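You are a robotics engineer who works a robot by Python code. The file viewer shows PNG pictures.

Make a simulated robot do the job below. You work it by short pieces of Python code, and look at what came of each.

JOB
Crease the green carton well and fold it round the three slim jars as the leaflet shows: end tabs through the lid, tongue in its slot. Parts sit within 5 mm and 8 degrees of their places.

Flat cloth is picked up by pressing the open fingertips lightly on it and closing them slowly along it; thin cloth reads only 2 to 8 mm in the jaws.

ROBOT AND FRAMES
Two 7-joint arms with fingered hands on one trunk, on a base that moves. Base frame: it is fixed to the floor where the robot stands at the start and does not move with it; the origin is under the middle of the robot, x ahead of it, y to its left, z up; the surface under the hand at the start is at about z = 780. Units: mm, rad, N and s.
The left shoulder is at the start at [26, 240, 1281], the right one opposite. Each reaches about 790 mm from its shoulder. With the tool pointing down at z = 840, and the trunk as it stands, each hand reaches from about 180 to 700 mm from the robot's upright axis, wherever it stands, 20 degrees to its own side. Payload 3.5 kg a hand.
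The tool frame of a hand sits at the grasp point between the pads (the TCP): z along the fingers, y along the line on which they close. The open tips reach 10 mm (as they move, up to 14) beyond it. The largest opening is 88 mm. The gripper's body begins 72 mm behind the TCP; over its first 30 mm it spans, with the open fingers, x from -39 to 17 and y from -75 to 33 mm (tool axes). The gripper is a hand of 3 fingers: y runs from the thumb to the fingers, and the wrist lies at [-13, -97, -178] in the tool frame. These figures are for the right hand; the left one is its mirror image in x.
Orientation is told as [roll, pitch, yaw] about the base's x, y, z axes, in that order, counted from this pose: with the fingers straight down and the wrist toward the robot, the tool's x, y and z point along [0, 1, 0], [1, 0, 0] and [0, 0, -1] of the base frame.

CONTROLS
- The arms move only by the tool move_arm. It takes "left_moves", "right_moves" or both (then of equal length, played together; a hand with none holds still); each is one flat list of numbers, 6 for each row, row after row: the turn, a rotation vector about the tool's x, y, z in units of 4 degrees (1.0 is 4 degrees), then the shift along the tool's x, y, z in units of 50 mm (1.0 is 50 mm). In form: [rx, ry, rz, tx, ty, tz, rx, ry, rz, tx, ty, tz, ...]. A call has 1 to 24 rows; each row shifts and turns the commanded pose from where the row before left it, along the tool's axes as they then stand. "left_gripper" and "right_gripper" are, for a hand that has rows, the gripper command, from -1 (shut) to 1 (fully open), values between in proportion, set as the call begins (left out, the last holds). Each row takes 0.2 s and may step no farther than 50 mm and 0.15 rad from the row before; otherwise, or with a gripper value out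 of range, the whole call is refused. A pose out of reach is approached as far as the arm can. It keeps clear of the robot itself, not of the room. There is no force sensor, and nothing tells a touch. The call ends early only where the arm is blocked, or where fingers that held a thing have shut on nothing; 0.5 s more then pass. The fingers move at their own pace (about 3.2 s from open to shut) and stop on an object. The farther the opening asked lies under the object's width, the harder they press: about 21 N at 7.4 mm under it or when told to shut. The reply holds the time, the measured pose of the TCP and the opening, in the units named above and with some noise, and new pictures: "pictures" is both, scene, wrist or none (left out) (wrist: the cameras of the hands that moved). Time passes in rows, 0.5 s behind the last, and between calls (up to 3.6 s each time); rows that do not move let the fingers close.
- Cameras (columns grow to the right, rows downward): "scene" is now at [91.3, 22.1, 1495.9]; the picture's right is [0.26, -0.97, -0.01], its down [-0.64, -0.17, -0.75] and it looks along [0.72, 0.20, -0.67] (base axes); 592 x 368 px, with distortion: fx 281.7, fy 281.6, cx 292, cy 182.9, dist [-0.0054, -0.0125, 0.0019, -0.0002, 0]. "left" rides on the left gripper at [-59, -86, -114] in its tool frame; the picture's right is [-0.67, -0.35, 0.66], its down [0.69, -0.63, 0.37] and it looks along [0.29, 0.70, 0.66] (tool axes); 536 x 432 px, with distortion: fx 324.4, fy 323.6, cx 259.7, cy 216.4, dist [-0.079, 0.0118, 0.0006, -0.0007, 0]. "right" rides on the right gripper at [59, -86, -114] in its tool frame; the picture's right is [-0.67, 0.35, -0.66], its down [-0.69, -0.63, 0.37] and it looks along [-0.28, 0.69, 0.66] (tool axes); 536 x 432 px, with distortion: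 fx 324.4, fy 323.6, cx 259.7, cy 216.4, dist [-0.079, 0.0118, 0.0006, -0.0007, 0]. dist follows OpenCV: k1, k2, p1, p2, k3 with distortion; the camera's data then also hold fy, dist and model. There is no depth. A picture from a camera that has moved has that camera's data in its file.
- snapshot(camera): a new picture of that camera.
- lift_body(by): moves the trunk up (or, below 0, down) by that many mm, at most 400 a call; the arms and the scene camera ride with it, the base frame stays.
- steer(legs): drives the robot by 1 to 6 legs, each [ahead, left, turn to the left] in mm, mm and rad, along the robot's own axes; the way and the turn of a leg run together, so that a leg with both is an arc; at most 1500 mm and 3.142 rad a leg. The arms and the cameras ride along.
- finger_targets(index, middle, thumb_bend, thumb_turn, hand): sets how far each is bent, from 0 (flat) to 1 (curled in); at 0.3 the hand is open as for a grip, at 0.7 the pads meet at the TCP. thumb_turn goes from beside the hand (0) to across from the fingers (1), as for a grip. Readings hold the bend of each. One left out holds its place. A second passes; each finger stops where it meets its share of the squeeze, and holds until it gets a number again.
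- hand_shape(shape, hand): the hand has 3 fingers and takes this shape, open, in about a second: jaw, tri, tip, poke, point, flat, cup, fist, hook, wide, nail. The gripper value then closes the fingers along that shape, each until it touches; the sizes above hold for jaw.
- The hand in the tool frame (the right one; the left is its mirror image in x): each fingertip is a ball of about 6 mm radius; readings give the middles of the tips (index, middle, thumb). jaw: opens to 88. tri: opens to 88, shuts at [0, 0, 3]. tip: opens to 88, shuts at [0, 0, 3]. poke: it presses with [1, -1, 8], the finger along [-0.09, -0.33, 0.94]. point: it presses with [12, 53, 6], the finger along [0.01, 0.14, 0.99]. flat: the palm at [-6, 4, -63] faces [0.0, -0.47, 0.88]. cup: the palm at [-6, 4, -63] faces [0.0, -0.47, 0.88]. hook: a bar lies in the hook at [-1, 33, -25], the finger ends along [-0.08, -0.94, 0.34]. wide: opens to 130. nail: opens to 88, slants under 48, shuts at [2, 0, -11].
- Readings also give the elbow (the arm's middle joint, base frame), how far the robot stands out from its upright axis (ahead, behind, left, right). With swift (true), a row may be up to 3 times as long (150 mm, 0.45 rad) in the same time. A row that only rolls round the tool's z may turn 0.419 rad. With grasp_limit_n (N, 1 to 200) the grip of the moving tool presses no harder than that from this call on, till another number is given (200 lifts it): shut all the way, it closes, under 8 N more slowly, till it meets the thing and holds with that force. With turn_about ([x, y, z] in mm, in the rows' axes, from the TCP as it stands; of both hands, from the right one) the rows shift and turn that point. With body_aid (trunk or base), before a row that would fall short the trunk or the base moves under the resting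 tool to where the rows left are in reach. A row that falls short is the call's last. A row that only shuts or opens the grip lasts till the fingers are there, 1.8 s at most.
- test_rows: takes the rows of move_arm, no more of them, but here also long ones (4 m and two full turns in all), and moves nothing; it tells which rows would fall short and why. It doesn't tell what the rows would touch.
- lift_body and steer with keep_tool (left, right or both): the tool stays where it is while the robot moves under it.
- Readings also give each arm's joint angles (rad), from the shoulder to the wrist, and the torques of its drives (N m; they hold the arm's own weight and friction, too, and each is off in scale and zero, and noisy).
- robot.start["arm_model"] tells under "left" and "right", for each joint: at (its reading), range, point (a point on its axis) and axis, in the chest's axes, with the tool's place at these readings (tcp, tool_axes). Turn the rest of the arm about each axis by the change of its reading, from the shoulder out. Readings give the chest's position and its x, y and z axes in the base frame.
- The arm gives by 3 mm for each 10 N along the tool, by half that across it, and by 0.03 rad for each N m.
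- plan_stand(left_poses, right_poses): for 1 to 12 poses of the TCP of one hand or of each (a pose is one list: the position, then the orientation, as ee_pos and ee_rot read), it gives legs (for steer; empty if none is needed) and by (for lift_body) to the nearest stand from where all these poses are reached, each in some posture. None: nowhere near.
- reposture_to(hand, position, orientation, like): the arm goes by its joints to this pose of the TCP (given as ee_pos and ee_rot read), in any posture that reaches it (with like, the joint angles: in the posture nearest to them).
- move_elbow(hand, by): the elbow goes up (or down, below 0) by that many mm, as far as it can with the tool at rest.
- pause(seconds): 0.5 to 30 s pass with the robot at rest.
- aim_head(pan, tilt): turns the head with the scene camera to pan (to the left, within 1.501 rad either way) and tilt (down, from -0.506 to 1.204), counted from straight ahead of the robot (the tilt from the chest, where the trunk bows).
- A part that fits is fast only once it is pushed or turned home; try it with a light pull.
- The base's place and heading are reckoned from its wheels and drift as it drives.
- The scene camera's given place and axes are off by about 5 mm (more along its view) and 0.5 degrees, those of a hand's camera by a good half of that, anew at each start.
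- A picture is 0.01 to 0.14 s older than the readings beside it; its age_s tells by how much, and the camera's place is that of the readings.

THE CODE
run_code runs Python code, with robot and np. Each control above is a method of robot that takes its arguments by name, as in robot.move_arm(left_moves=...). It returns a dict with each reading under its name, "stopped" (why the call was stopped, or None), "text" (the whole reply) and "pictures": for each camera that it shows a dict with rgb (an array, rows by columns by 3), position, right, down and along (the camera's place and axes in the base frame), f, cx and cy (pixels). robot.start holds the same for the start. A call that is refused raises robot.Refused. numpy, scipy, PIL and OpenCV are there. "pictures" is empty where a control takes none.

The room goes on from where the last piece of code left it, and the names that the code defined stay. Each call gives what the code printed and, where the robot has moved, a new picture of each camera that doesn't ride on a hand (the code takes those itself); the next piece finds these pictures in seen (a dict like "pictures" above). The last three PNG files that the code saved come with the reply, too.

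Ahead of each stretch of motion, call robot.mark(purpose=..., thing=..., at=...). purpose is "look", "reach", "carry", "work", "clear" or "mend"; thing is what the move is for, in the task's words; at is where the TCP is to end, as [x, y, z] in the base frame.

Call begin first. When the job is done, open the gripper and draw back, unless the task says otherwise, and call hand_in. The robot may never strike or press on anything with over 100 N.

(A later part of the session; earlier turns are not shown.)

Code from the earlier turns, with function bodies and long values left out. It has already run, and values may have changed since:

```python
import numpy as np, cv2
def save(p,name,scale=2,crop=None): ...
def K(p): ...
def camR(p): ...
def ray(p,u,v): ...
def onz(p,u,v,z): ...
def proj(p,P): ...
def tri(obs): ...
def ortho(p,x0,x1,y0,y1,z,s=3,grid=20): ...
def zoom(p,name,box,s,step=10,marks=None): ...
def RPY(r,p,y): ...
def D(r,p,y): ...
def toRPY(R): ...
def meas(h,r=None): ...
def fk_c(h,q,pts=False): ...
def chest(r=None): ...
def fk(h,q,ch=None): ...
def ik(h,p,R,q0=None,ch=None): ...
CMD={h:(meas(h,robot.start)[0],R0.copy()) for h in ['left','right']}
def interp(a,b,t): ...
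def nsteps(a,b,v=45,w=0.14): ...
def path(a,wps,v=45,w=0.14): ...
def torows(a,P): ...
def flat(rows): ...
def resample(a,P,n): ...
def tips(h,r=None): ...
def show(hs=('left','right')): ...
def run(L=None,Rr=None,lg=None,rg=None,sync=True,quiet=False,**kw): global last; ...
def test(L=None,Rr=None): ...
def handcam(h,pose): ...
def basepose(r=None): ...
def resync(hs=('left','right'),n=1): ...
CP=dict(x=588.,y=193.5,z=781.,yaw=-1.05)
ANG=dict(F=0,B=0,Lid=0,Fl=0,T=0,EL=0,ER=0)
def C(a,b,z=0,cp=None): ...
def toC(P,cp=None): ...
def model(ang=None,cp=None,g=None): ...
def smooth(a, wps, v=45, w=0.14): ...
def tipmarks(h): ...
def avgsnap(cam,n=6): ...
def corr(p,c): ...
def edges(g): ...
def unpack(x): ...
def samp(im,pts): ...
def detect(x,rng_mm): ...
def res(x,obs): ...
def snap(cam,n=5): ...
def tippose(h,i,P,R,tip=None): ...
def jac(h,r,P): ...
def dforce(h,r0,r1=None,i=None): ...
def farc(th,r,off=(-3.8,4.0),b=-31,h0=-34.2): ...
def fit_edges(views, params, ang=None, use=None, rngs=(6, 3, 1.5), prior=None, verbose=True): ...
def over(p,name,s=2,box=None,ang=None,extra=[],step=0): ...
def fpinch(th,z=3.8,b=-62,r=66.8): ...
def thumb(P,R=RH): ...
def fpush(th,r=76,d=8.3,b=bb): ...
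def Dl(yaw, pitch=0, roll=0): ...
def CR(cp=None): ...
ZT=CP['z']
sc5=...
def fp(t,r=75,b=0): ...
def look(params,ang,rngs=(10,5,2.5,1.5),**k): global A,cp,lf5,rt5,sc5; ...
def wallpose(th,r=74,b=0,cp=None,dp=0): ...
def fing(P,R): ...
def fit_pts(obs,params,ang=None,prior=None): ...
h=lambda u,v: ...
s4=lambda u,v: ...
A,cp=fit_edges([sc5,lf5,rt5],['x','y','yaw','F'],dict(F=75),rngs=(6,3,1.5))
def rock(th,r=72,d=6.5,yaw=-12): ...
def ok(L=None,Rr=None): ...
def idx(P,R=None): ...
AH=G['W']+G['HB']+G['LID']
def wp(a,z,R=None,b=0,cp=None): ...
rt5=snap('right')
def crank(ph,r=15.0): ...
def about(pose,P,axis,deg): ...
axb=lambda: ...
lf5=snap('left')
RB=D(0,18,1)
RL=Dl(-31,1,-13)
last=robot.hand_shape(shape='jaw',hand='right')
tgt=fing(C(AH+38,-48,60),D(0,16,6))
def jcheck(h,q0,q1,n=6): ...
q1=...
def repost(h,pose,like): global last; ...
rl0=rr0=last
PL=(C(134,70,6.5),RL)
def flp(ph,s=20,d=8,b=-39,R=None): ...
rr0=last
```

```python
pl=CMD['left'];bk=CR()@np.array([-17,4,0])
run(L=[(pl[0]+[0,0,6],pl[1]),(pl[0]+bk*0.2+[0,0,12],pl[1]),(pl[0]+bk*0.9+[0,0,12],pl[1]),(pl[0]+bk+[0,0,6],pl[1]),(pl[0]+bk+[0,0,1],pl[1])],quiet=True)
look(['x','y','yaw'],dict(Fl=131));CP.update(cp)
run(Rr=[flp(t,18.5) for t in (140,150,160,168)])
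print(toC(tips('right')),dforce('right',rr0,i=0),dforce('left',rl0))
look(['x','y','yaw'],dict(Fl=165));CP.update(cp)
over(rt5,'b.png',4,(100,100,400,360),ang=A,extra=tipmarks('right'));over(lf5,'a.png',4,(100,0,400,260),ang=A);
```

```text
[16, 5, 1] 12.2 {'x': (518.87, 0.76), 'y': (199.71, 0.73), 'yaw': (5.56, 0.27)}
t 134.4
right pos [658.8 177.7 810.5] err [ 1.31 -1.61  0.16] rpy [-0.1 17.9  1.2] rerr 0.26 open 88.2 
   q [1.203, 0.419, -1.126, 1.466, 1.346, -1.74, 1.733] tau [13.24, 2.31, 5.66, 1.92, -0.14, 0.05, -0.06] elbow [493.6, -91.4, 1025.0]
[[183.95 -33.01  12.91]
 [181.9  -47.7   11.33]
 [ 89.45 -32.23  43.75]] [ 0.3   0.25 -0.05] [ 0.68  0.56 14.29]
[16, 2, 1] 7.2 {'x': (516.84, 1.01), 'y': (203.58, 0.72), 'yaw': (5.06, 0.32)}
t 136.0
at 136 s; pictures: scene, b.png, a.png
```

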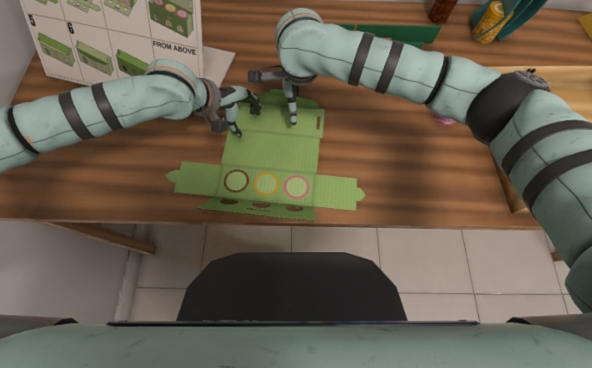

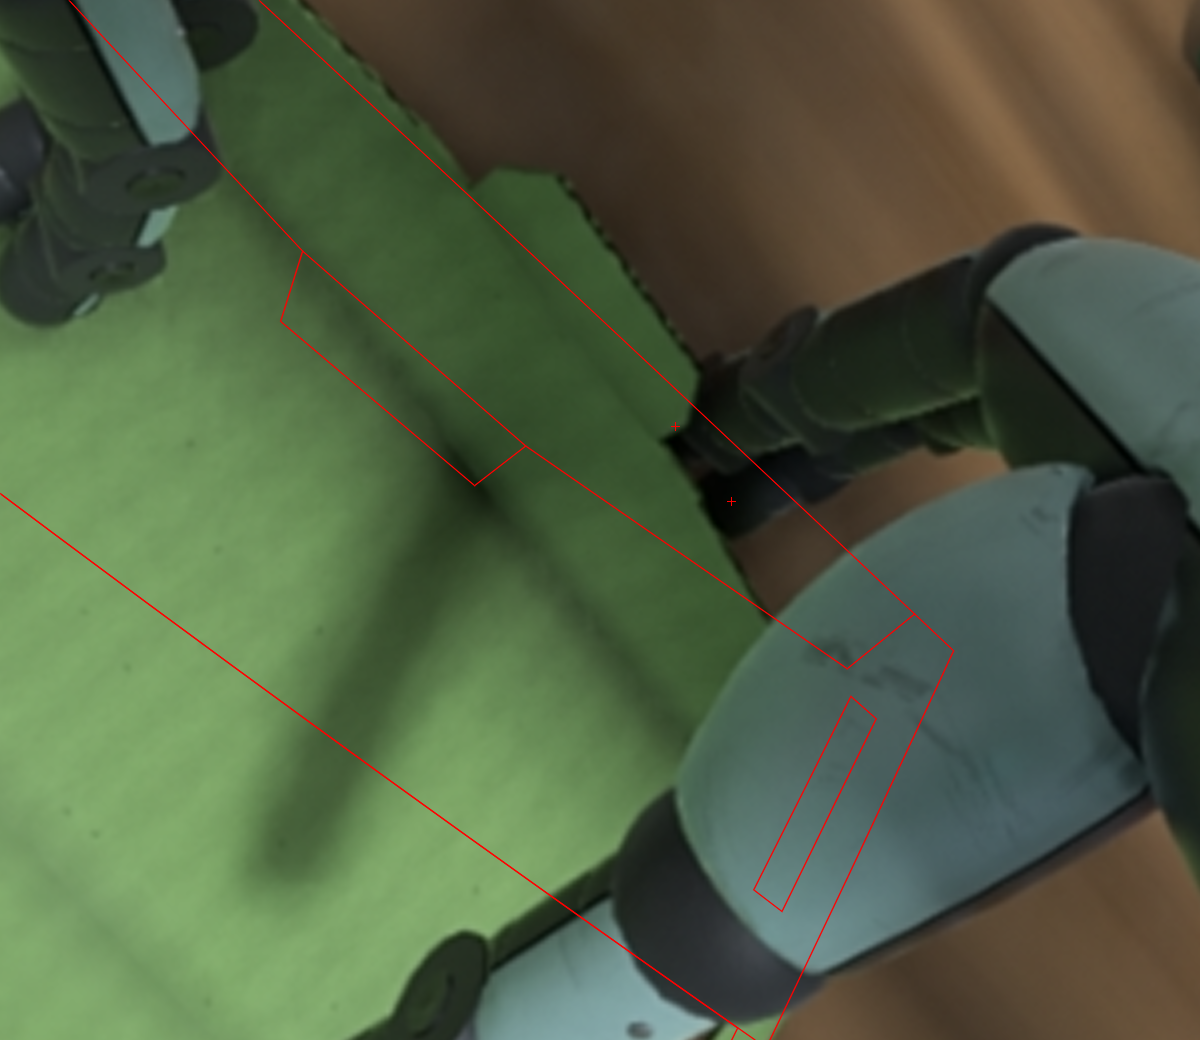

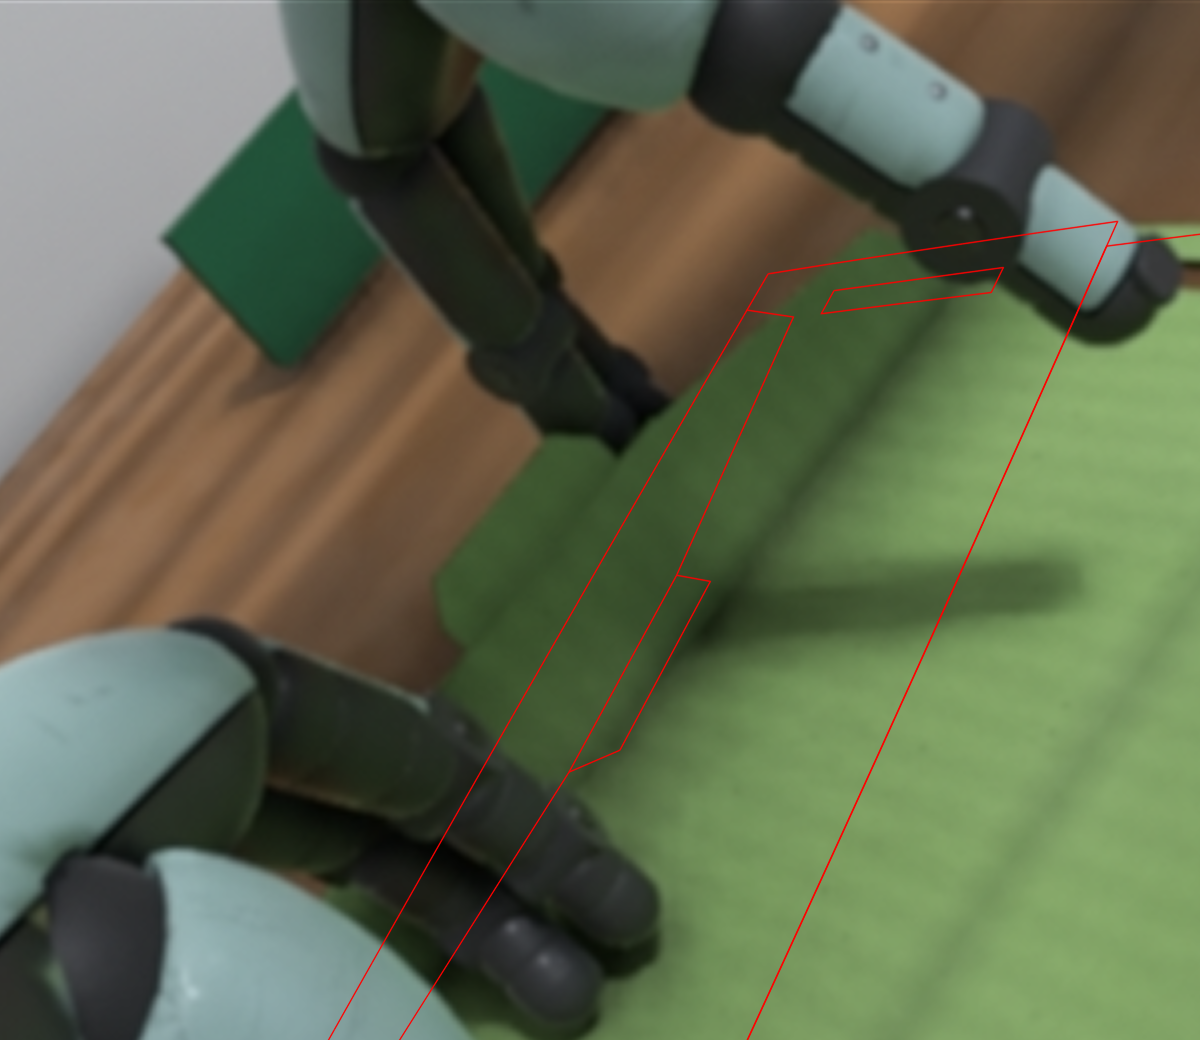

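```python
def ringpose(p):
    x0,x1,y0,y1,s=400,760,-20,420,1.
    im=ortho(p,x0,x1,y0,y1,ZT,s,0).astype(np.float32);R_,G_,B_=im[...,0],im[...,1],im[...,2]
    f=np.clip((R_-G_)/(R_+G_+20),-0.1,0.1)
    yy,xx=np.mgrid[-34:35,-34:35];rr=np.hypot(yy,xx)
    k1=((rr>20.5)&(rr<26)).astype(np.float32);k2=((rr<17)|((rr>29)&(rr<33))).astype(np.float32)
    S_=cv2.filter2D(f,-1,k1/k1.sum()-k2/k2.sum());best=(-9,)
    for yaw in np.arange(-30,30.1,1):
        d=62*np.array([-np.sin(np.radians(yaw)),np.cos(np.radians(yaw))])
        T=S_+sum(cv2.warpAffine(S_,np.array([[1,0,g*d[1]],[0,1,g*d[0]]]),S_.shape[::-1]) for g in (1,-1))
        i=np.unravel_index(np.argmax(T),T.shape)
        if T[i]>best[0]:best=(T[i],x1-i[0],y1-i[1],yaw)
    sc_,x,y,yaw=best;return dict(x=x-3.3*np.cos(np.radians(yaw)),y=y-3.3*np.sin(np.radians(yaw)),yaw=float(yaw))
CP.update(ringpose(sc5));print(CP)
for f0 in (60,72):
    A,cp=fit_edges([sc5,lf5,rt5],['x','y','yaw','Fl','F'],dict(Fl=f0))
CP.update(cp)
over(rt5,'b.png',2,ang=A,extra=tipmarks('right'));over(lf5,'a.png',2,ang=A);print(toC(tips('left')),toC(tips('right')))
```

```text
{'x': np.float64(487.7245976995836), 'y': np.float64(235.402168833237), 'z': 780.8015470570243, 'yaw': -7.0, 'pitch': 0, 'roll': 0}
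[101, 22, 14] 31.5 {'x': (488.56, 0.47), 'y': (235.57, 0.4), 'yaw': (-6.86, 0.1), 'Fl': (68.81, 1.25), 'F': (48.03, 0.87)}
[99, 22, 14] 30.5 {'x': (488.62, 0.47), 'y': (235.64, 0.4), 'yaw': (-6.87, 0.1), 'Fl': (68.85, 1.26), 'F': (48.08, 0.87)}
[[162.48  41.66  11.72]
 [165.83  54.92   9.12]
 [105.84  73.18  11.76]] [[221.08 -24.7   12.91]
 [222.23 -39.49  11.33]
 [128.62 -44.28  43.75]]
at 136 s; pictures: b.png, a.png
```

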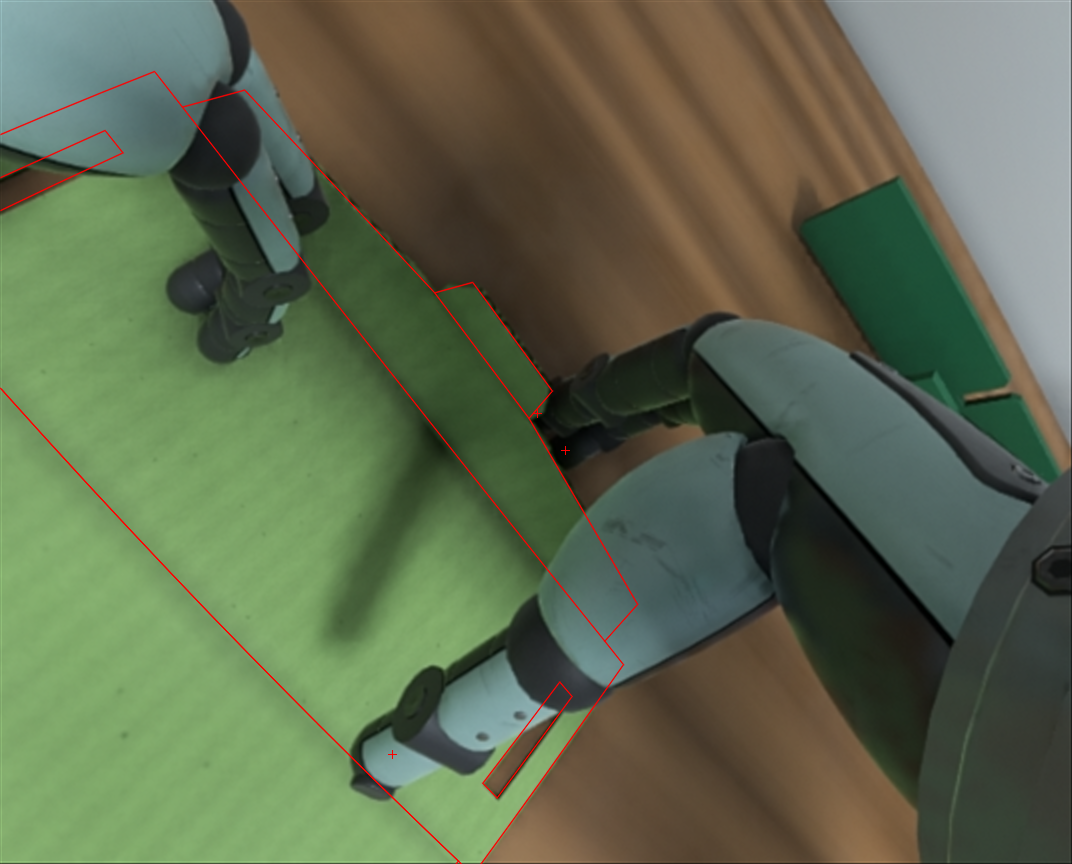

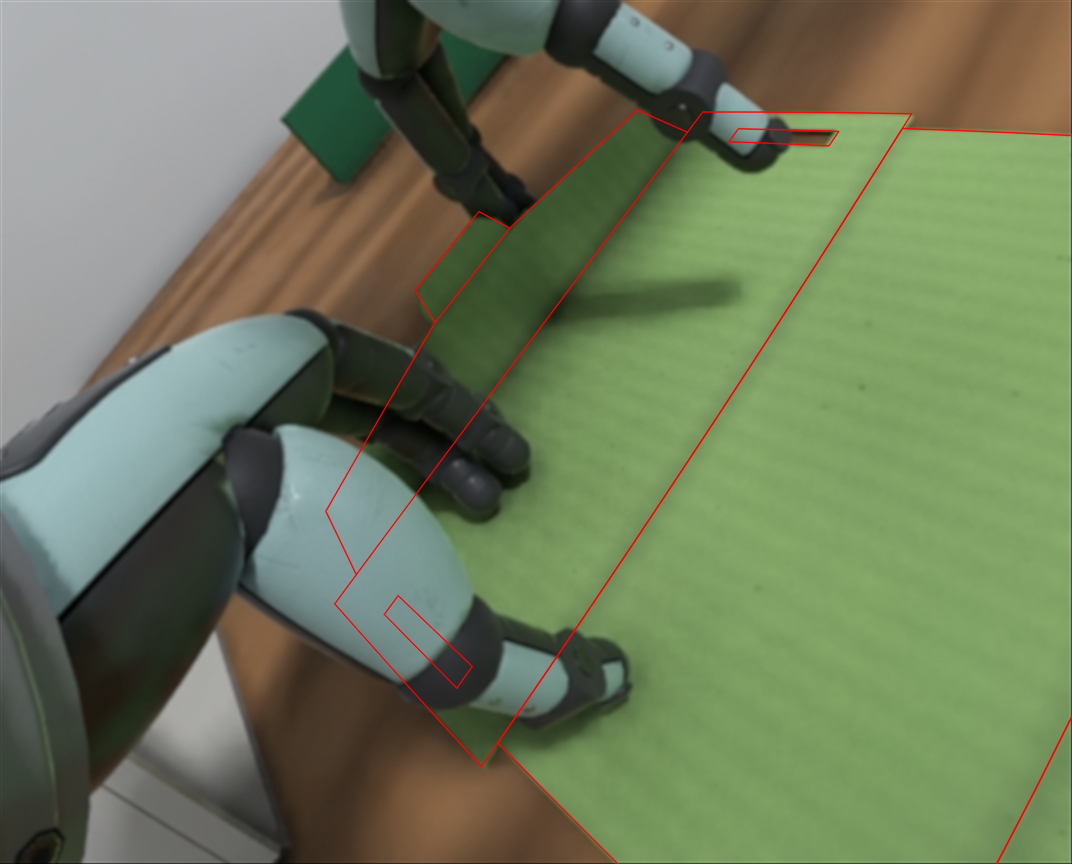

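```python
ANG['Fl']=68.8
RL=Dl(-42,0,-13);PL=(C(121,72,7.0),RL);pl=CMD['left']
RB=D(0,16,-9)
robot.mark(purpose='work',thing='green carton: crease the flap',at=list(flp(168)[0]))
Lp=smooth(pl,[(pl[0]+[0,0,13],pl[1]),(PL[0]+[0,0,13],RL),PL],6,0.06)
run(L=Lp,Rr=path(CMD['right'],[flp(68,20,12)],2));rr0=last
look(['x','y','yaw','Fl'],{});CP.update(cp);print(toC(tips('left')),dforce('left',rl0))
run(Rr=[flp(t,s) for t,s in ((76,20),(92,20),(108,19.5),(124,19),(138,18.5),(150,18.5),(160,18.5))])
print(toC(tips('right')),dforce('right',rr0,i=0))
look(['x','y','yaw'],dict(Fl=157));CP.update(cp)
over(rt5,'b.png',4,(100,100,400,360),ang=A,extra=tipmarks('right'));over(lf5,'a.png',4,(100,0,400,260),ang=A);
```

```text
left pos [617.2 293.6 792.4] err [-0.16  0.95  4.6 ] rpy [-12.8  -1.  -41.8] rerr 1.01 open 52.6 
   q [0.923, 0.986, -1.141, 1.854, 1.271, -0.771, 0.639] tau [7.26, 5.73, -0.42, -0.18, 0.14, -1.12, -0.07] elbow [415.1, 624.0, 1037.4]
right pos [653.5 179.2 811.8] err [ 0.09 -0.67  0.71] rpy [-0.2 16.3 -9.1] rerr 0.37 open 88.1 
   q [1.204, 0.41, -1.145, 1.506, 1.34, -1.838, 1.997] tau [13.2, 2.82, 5.2, 2.31, -0.14, -0.07, 0.02] elbow [489.5, -89.9, 1022.7]
[95, 27, 18] 44.9 {'x': (489.54, 0.45), 'y': (234.58, 0.35), 'yaw': (-6.98, 0.09), 'Fl': (68.81, 1.12)}
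t 138.3
[[142.12  52.05  10.02]
 [150.61  63.15   8.3 ]
 [ 92.2   93.39   8.83]] [ 2.77  0.29 13.22]
right pos [620.4 182.2 810.3] err [-0.78 -0.24 -0.59] rpy [-0.1 15.9 -8.9] rerr 0.16 open 87.4 
   q [1.182, 0.435, -1.176, 1.641, 1.356, -1.911, 2.128] tau [11.42, 0.94, 4.57, 2.2, 0.48, 0.25, -0.06] elbow [488.9, -99.6, 1019.7]
[[183.2  -32.79  13.84]
 [184.69 -46.75  13.1 ]
 [ 86.74 -34.6   43.22]] [ 1.63 -0.82  2.59]
[82, 16, 5] 25.8 {'x': (490.51, 0.85), 'y': (234.48, 0.36), 'yaw': (-7.15, 0.11)}
t 140.2
at 141 s; pictures: scene, b.png, a.png
```

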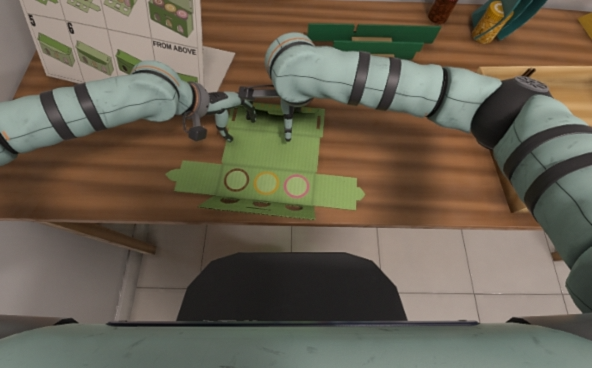

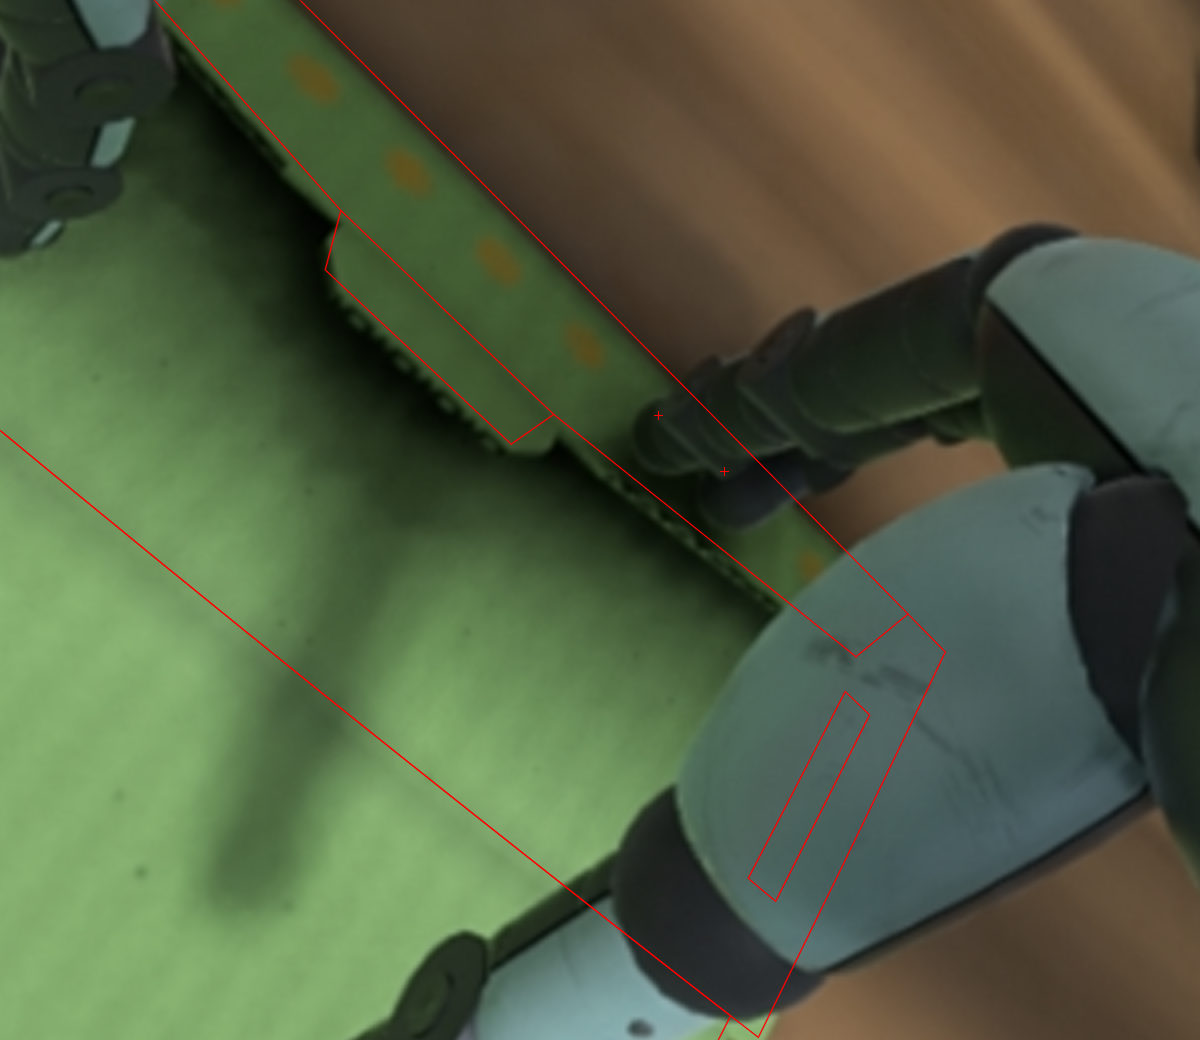

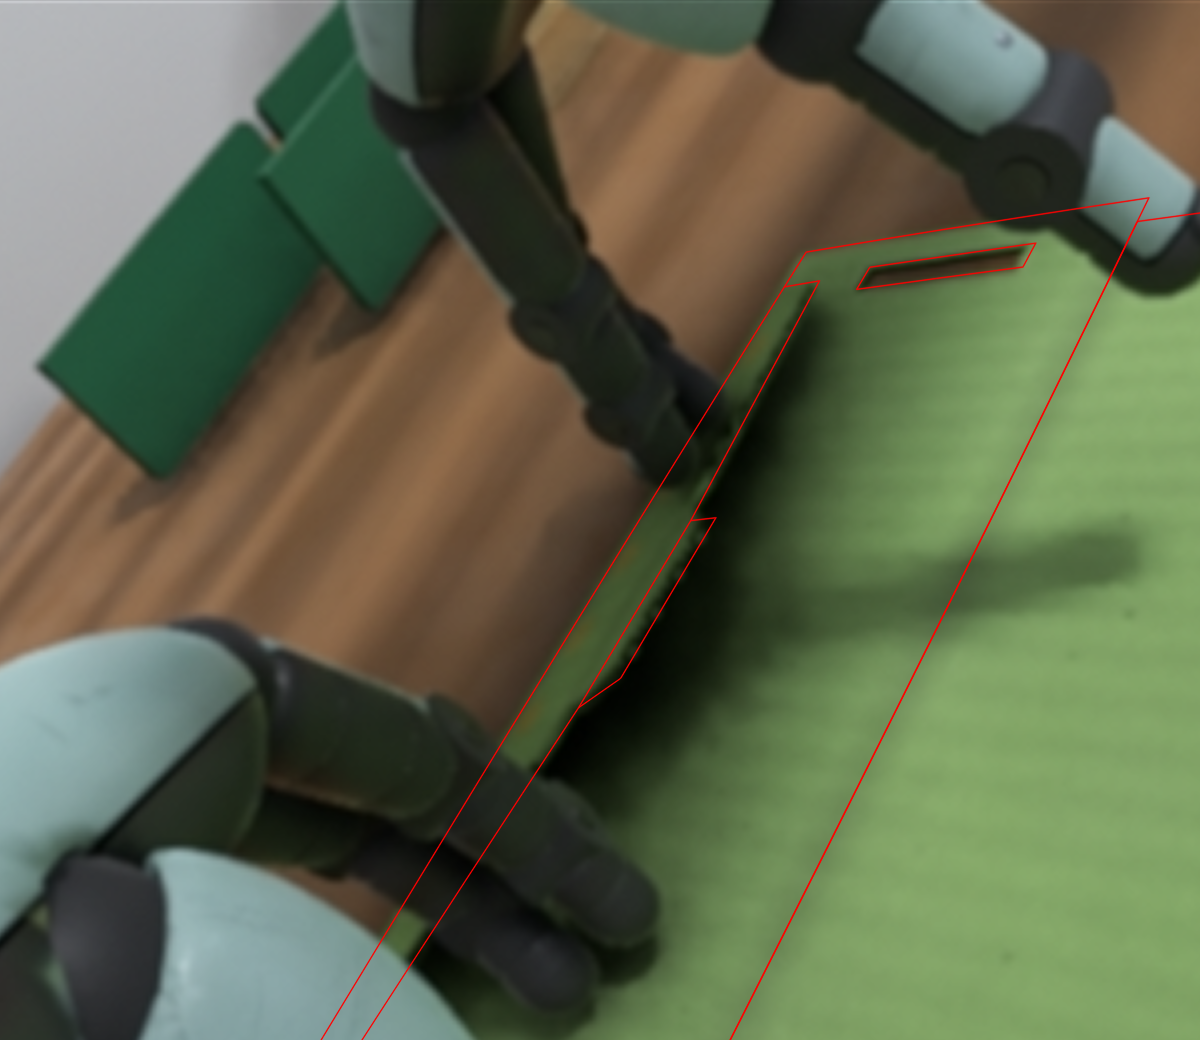

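```python
run(Rr=[flp(t,18.5) for t in (168,175,180)])
print(toC(tips('right')),dforce('right',rr0,i=0))
lf5=snap('left');over(lf5,'c.png',4,(100,0,400,260),ang=dict(Fl=172))
run(Rr=[flp(t,s,d) for t,s,d in ((172,18.5,8),(155,18.5,8),(135,19,8),(115,19,8.5),(98,19,10),(85,18,14))])
for f0 in (80,95):
    look(['x','y','yaw','Fl'],dict(Fl=f0))
CP.update(cp)
over(rt5,'b.png',4,(100,100,400,360),ang=A,extra=tipmarks('right'));over(lf5,'a.png',4,(100,0,400,260),ang=A);
```

```text
right pos [616.9 184.8 806.9] err [-1.25  2.5   1.86] rpy [-0.2 15.6 -9.2] rerr 0.41 open 86.5 
   q [1.173, 0.429, -1.183, 1.642, 1.342, -1.908, 2.133] tau [9.86, 0.73, 3.61, 1.9, 0.51, 0.38, -0.02] elbow [488.6, -97.5, 1015.3]
[[176.26 -29.75   9.99]
 [177.92 -44.61  10.36]
 [ 82.01 -32.02  39.57]] [ 0.11 -1.63  6.19]
right pos [651.6 177.6 814.5] err [-0.3  -0.47  0.75] rpy [-0.1 16.2 -9.1] rerr 0.24 open 86.9 
   q [1.203, 0.419, -1.143, 1.52, 1.347, -1.845, 2.002] tau [12.62, 2.76, 5.07, 2.19, -0.28, -0.01, 0.05] elbow [489.8, -92.5, 1022.8]
[92, 25, 16] 25.9 {'x': (489.7, 0.46), 'y': (234.88, 0.36), 'yaw': (-7.04, 0.09), 'Fl': (92.95, 0.68)}
t 143.5
[94, 25, 16] 28.4 {'x': (489.9, 0.46), 'y': (234.8, 0.36), 'yaw': (-7.0, 0.09), 'Fl': (93.18, 0.68)}
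t 143.5
at 144 s; pictures: scene, c.png, b.png, a.png
```

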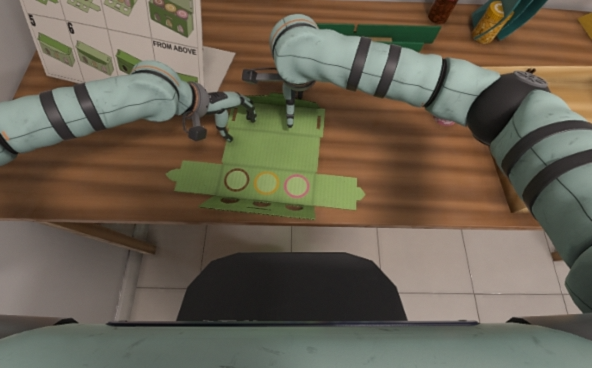

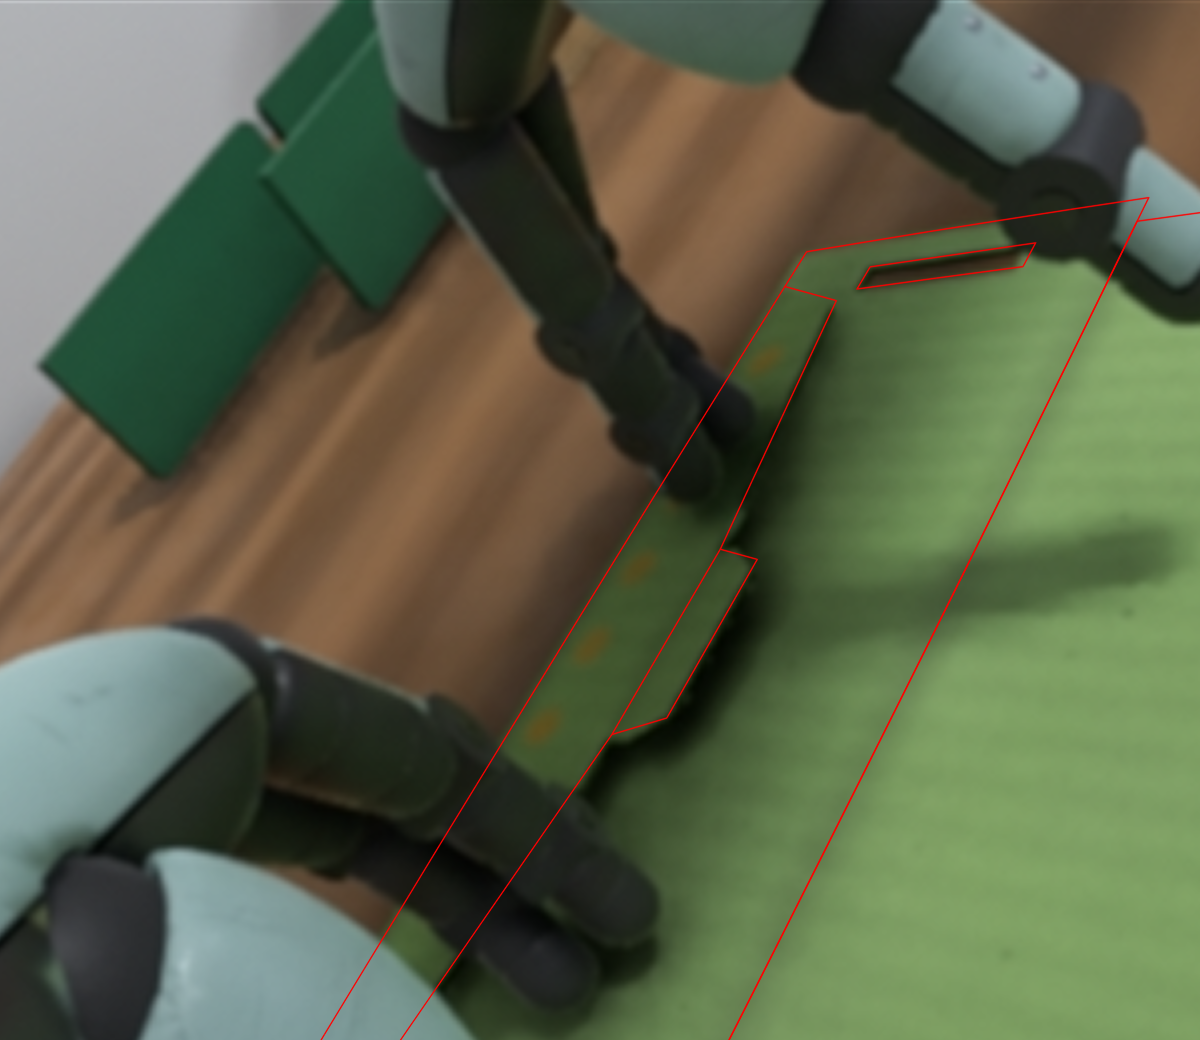

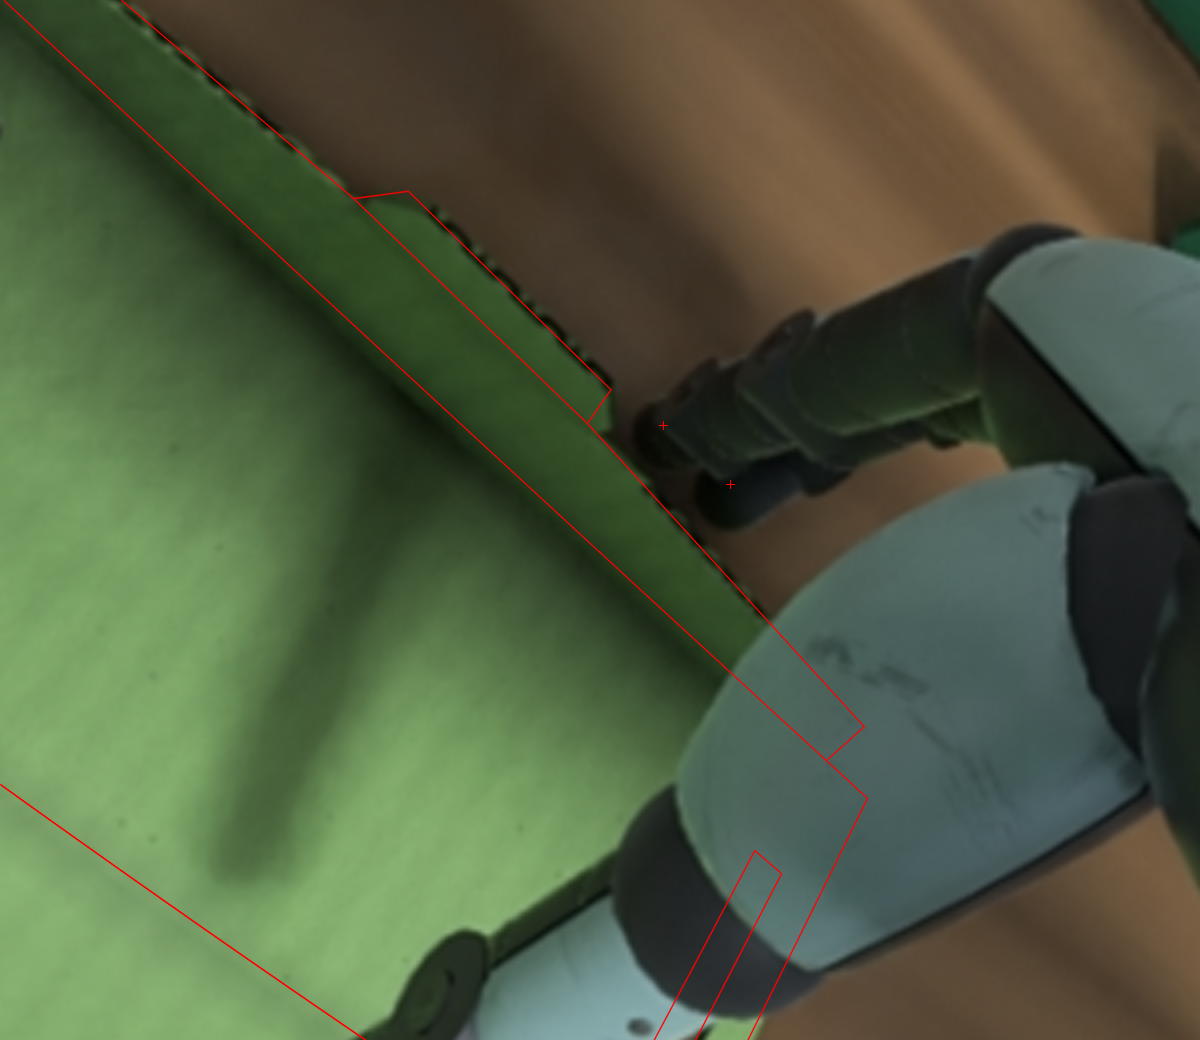

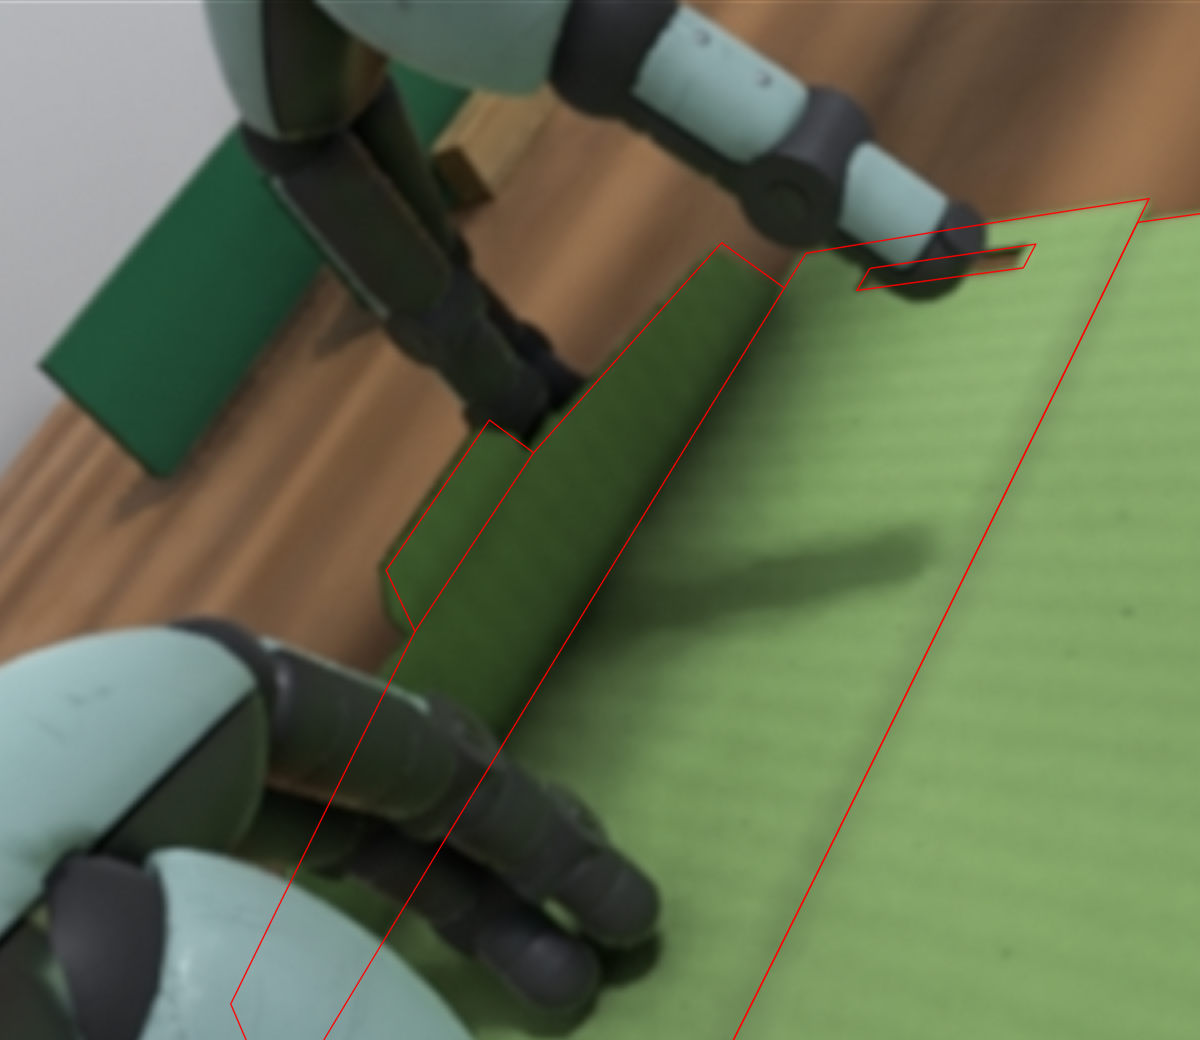

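```python
ANG['Fl']=93
pl=CMD['left'];pr=CMD['right']
RL=Dl(-42,-1,-17);PL=(C(144,73,7.5),RL)
RB=D(0,14,0);TJ=np.array([0.3,-13,3.])
def thj(P,R=None): return tippose('right',2,P,RB if R is None else R,TJ)
WR=[(pr[0]+[6,0,38],pr[1]),thj(C(AH+8,-8,62)),thj(C(AH+17,0,40))]
WL=[(pl[0]+[0,0,13],pl[1]),(PL[0]+[0,0,13],RL),PL]
ok(WL,WR)
robot.mark(purpose='reach',thing='green carton: tongue',at=list(WR[-1][0]))
Rp=smooth(pr,WR,9)
run(L=smooth(pl,WL,7,0.06),Rr=Rp[:4],quiet=True)
run(Rr=Rp[4:],rg=-0.68);rr0=last
look(['x','y','yaw','Fl'],{});CP.update(cp);print(toC(tips('left')),dforce('left',rl0),toC(tips('right')),last['right_fingertips'])
over(rt5,'b.png',2,ang=A,extra=tipmarks('right'));over(lf5,'a.png',4,(100,0,400,260),ang=A);
```

```text
right pos [717.8 208.  820.5] err [ 0.76 -0.26 -0.07] rpy [-0.3 14.  -0.3] rerr 0.35 open 14.9 
   q [1.299, 0.267, -1.096, 1.145, 1.255, -1.616, 1.585] tau [13.95, 2.31, 4.88, 2.19, -0.27, 0.09, 0.02] elbow [502.1, -40.9, 1037.6]
[100, 30, 12] 33.3 {'x': (494.99, 0.44), 'y': (234.5, 0.4), 'yaw': (-7.72, 0.09), 'Fl': (91.11, 0.71)}
t 148.1
[[159.62  53.91  12.3 ]
 [167.29  64.41   8.65]
 [108.97  94.26   9.45]] [ 2.03  2.28 11.94] [[235.26   9.8   32.96]
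 [238.36  -3.5   33.41]
 [211.08   1.92  40.57]] [[4.7, 12.9, 3.7], [-8.9, 14.1, 3.0], [0.0, -13.2, 2.4]]
at 148 s; pictures: scene, b.png, a.png
```

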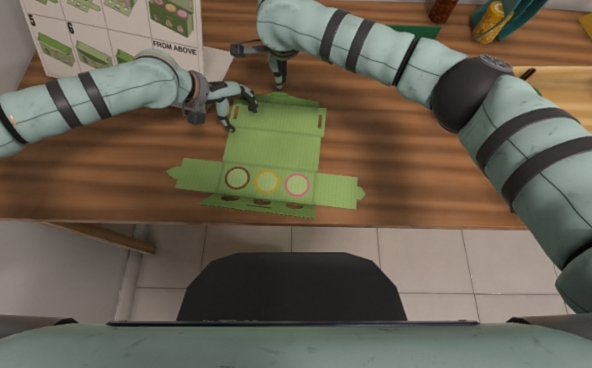

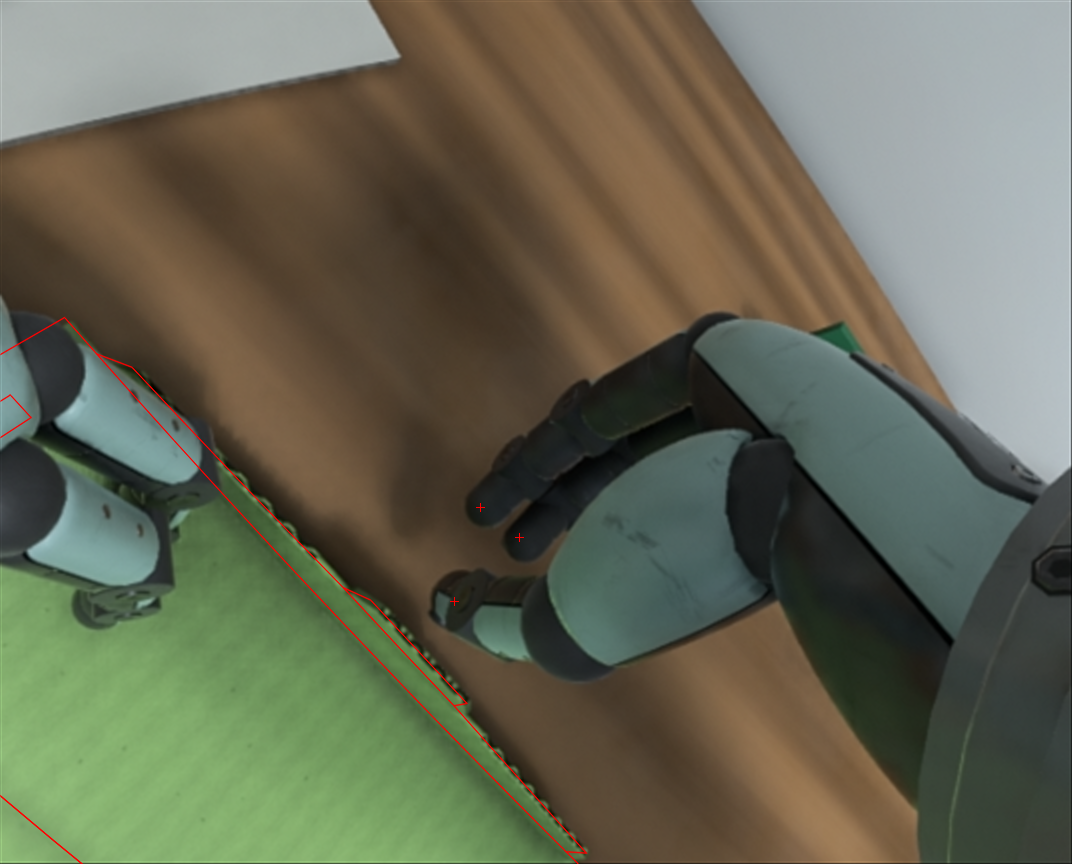

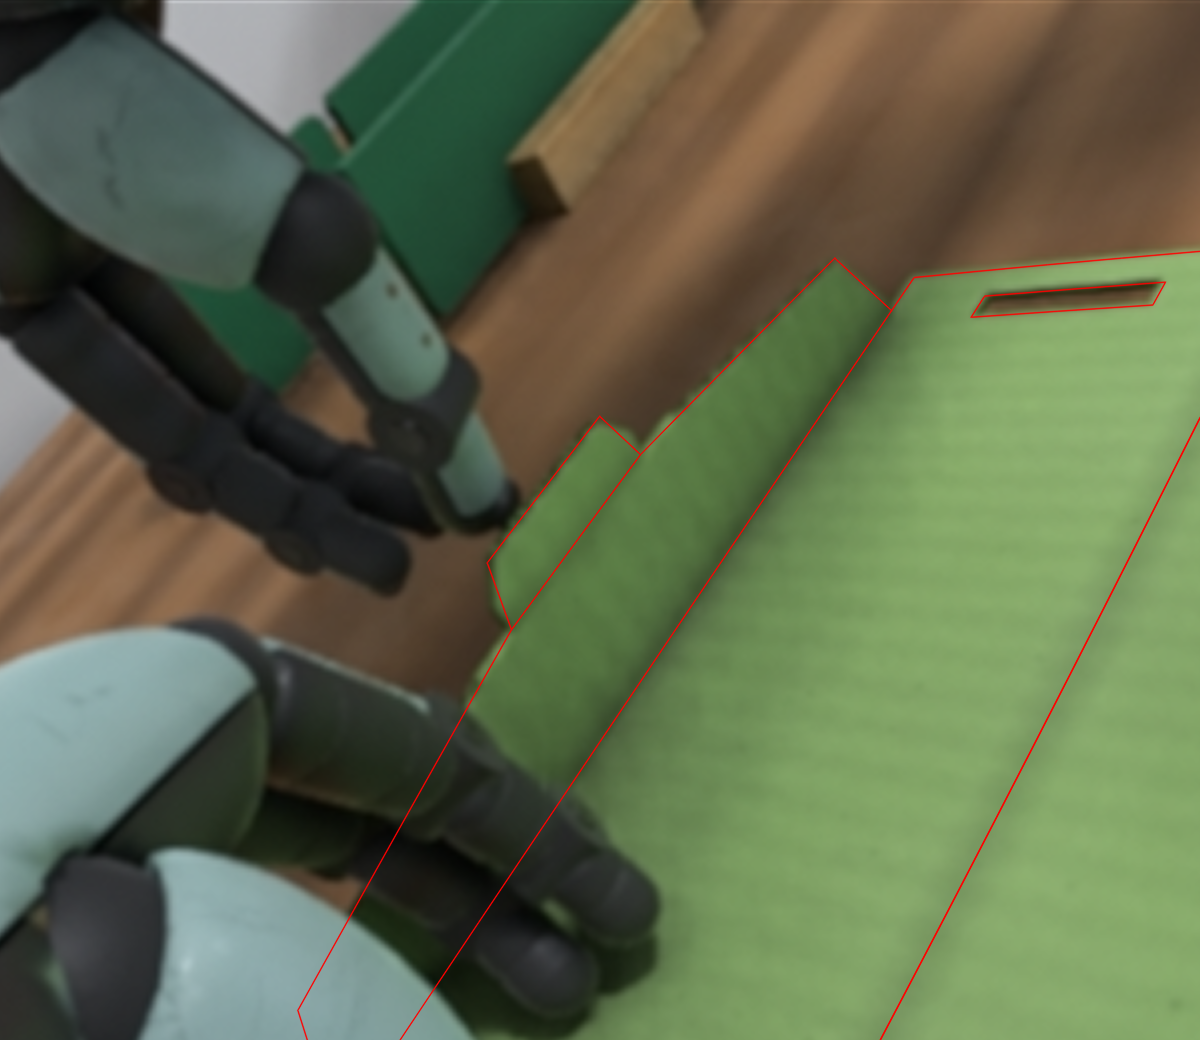

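```python
import inspect
lf5=snap('left');rt5=snap('right');sc5=snap('scene')
over(sc5,'a.png',2,extra=tipmarks('left')+tipmarks('right'))
over(lf5,'b.png',2,extra=tipmarks('left')+tipmarks('right'))
over(rt5,'c.png',2,extra=tipmarks('left')+tipmarks('right'))
show()
print([k for k in last.keys()])
```

```text
left pos [640.6 291.1 793.7] err [-1.13  1.38  5.4 ] rpy [-16.6  -2.1 -41.5] rerr 1.25 open 51.8 
   q [0.953, 0.953, -1.138, 1.726, 1.459, -0.709, 0.454] tau [8.41, 4.72, 0.02, 0.17, -0.03, -0.84, -0.03] elbow [429.3, 618.3, 1036.4]
right pos [717.8 208.  820.5] err [ 0.76 -0.26 -0.07] rpy [-0.3 14.  -0.3] rerr 0.35 open 14.9 
   q [1.299, 0.267, -1.096, 1.145, 1.255, -1.616, 1.585] tau [13.95, 2.31, 4.88, 2.19, -0.27, 0.09, 0.02] elbow [502.1, -40.9, 1037.6]
['stopped', 'text', 'time_s', 'left_ee_pos', 'left_ee_rot', 'left_opening', 'left_shape', 'left_bend', 'left_fingertips', 'left_joint angles', 'left_joint torques', 'left_elbow', 'right_ee_pos', 'right_ee_rot', 'right_opening', 'right_shape', 'right_bend', 'right_fingertips', 'right_joint angles', 'right_joint torques', 'right_elbow', "right joints allow a turn about the tool's z of", 'trunk travel left (down, up)', 'robot x, y, heading', 'stands out', 'chest position', 'chest axes', 'head pan, tilt', 'pictures']
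at 148 s; pictures: a.png, b.png, c.png
```

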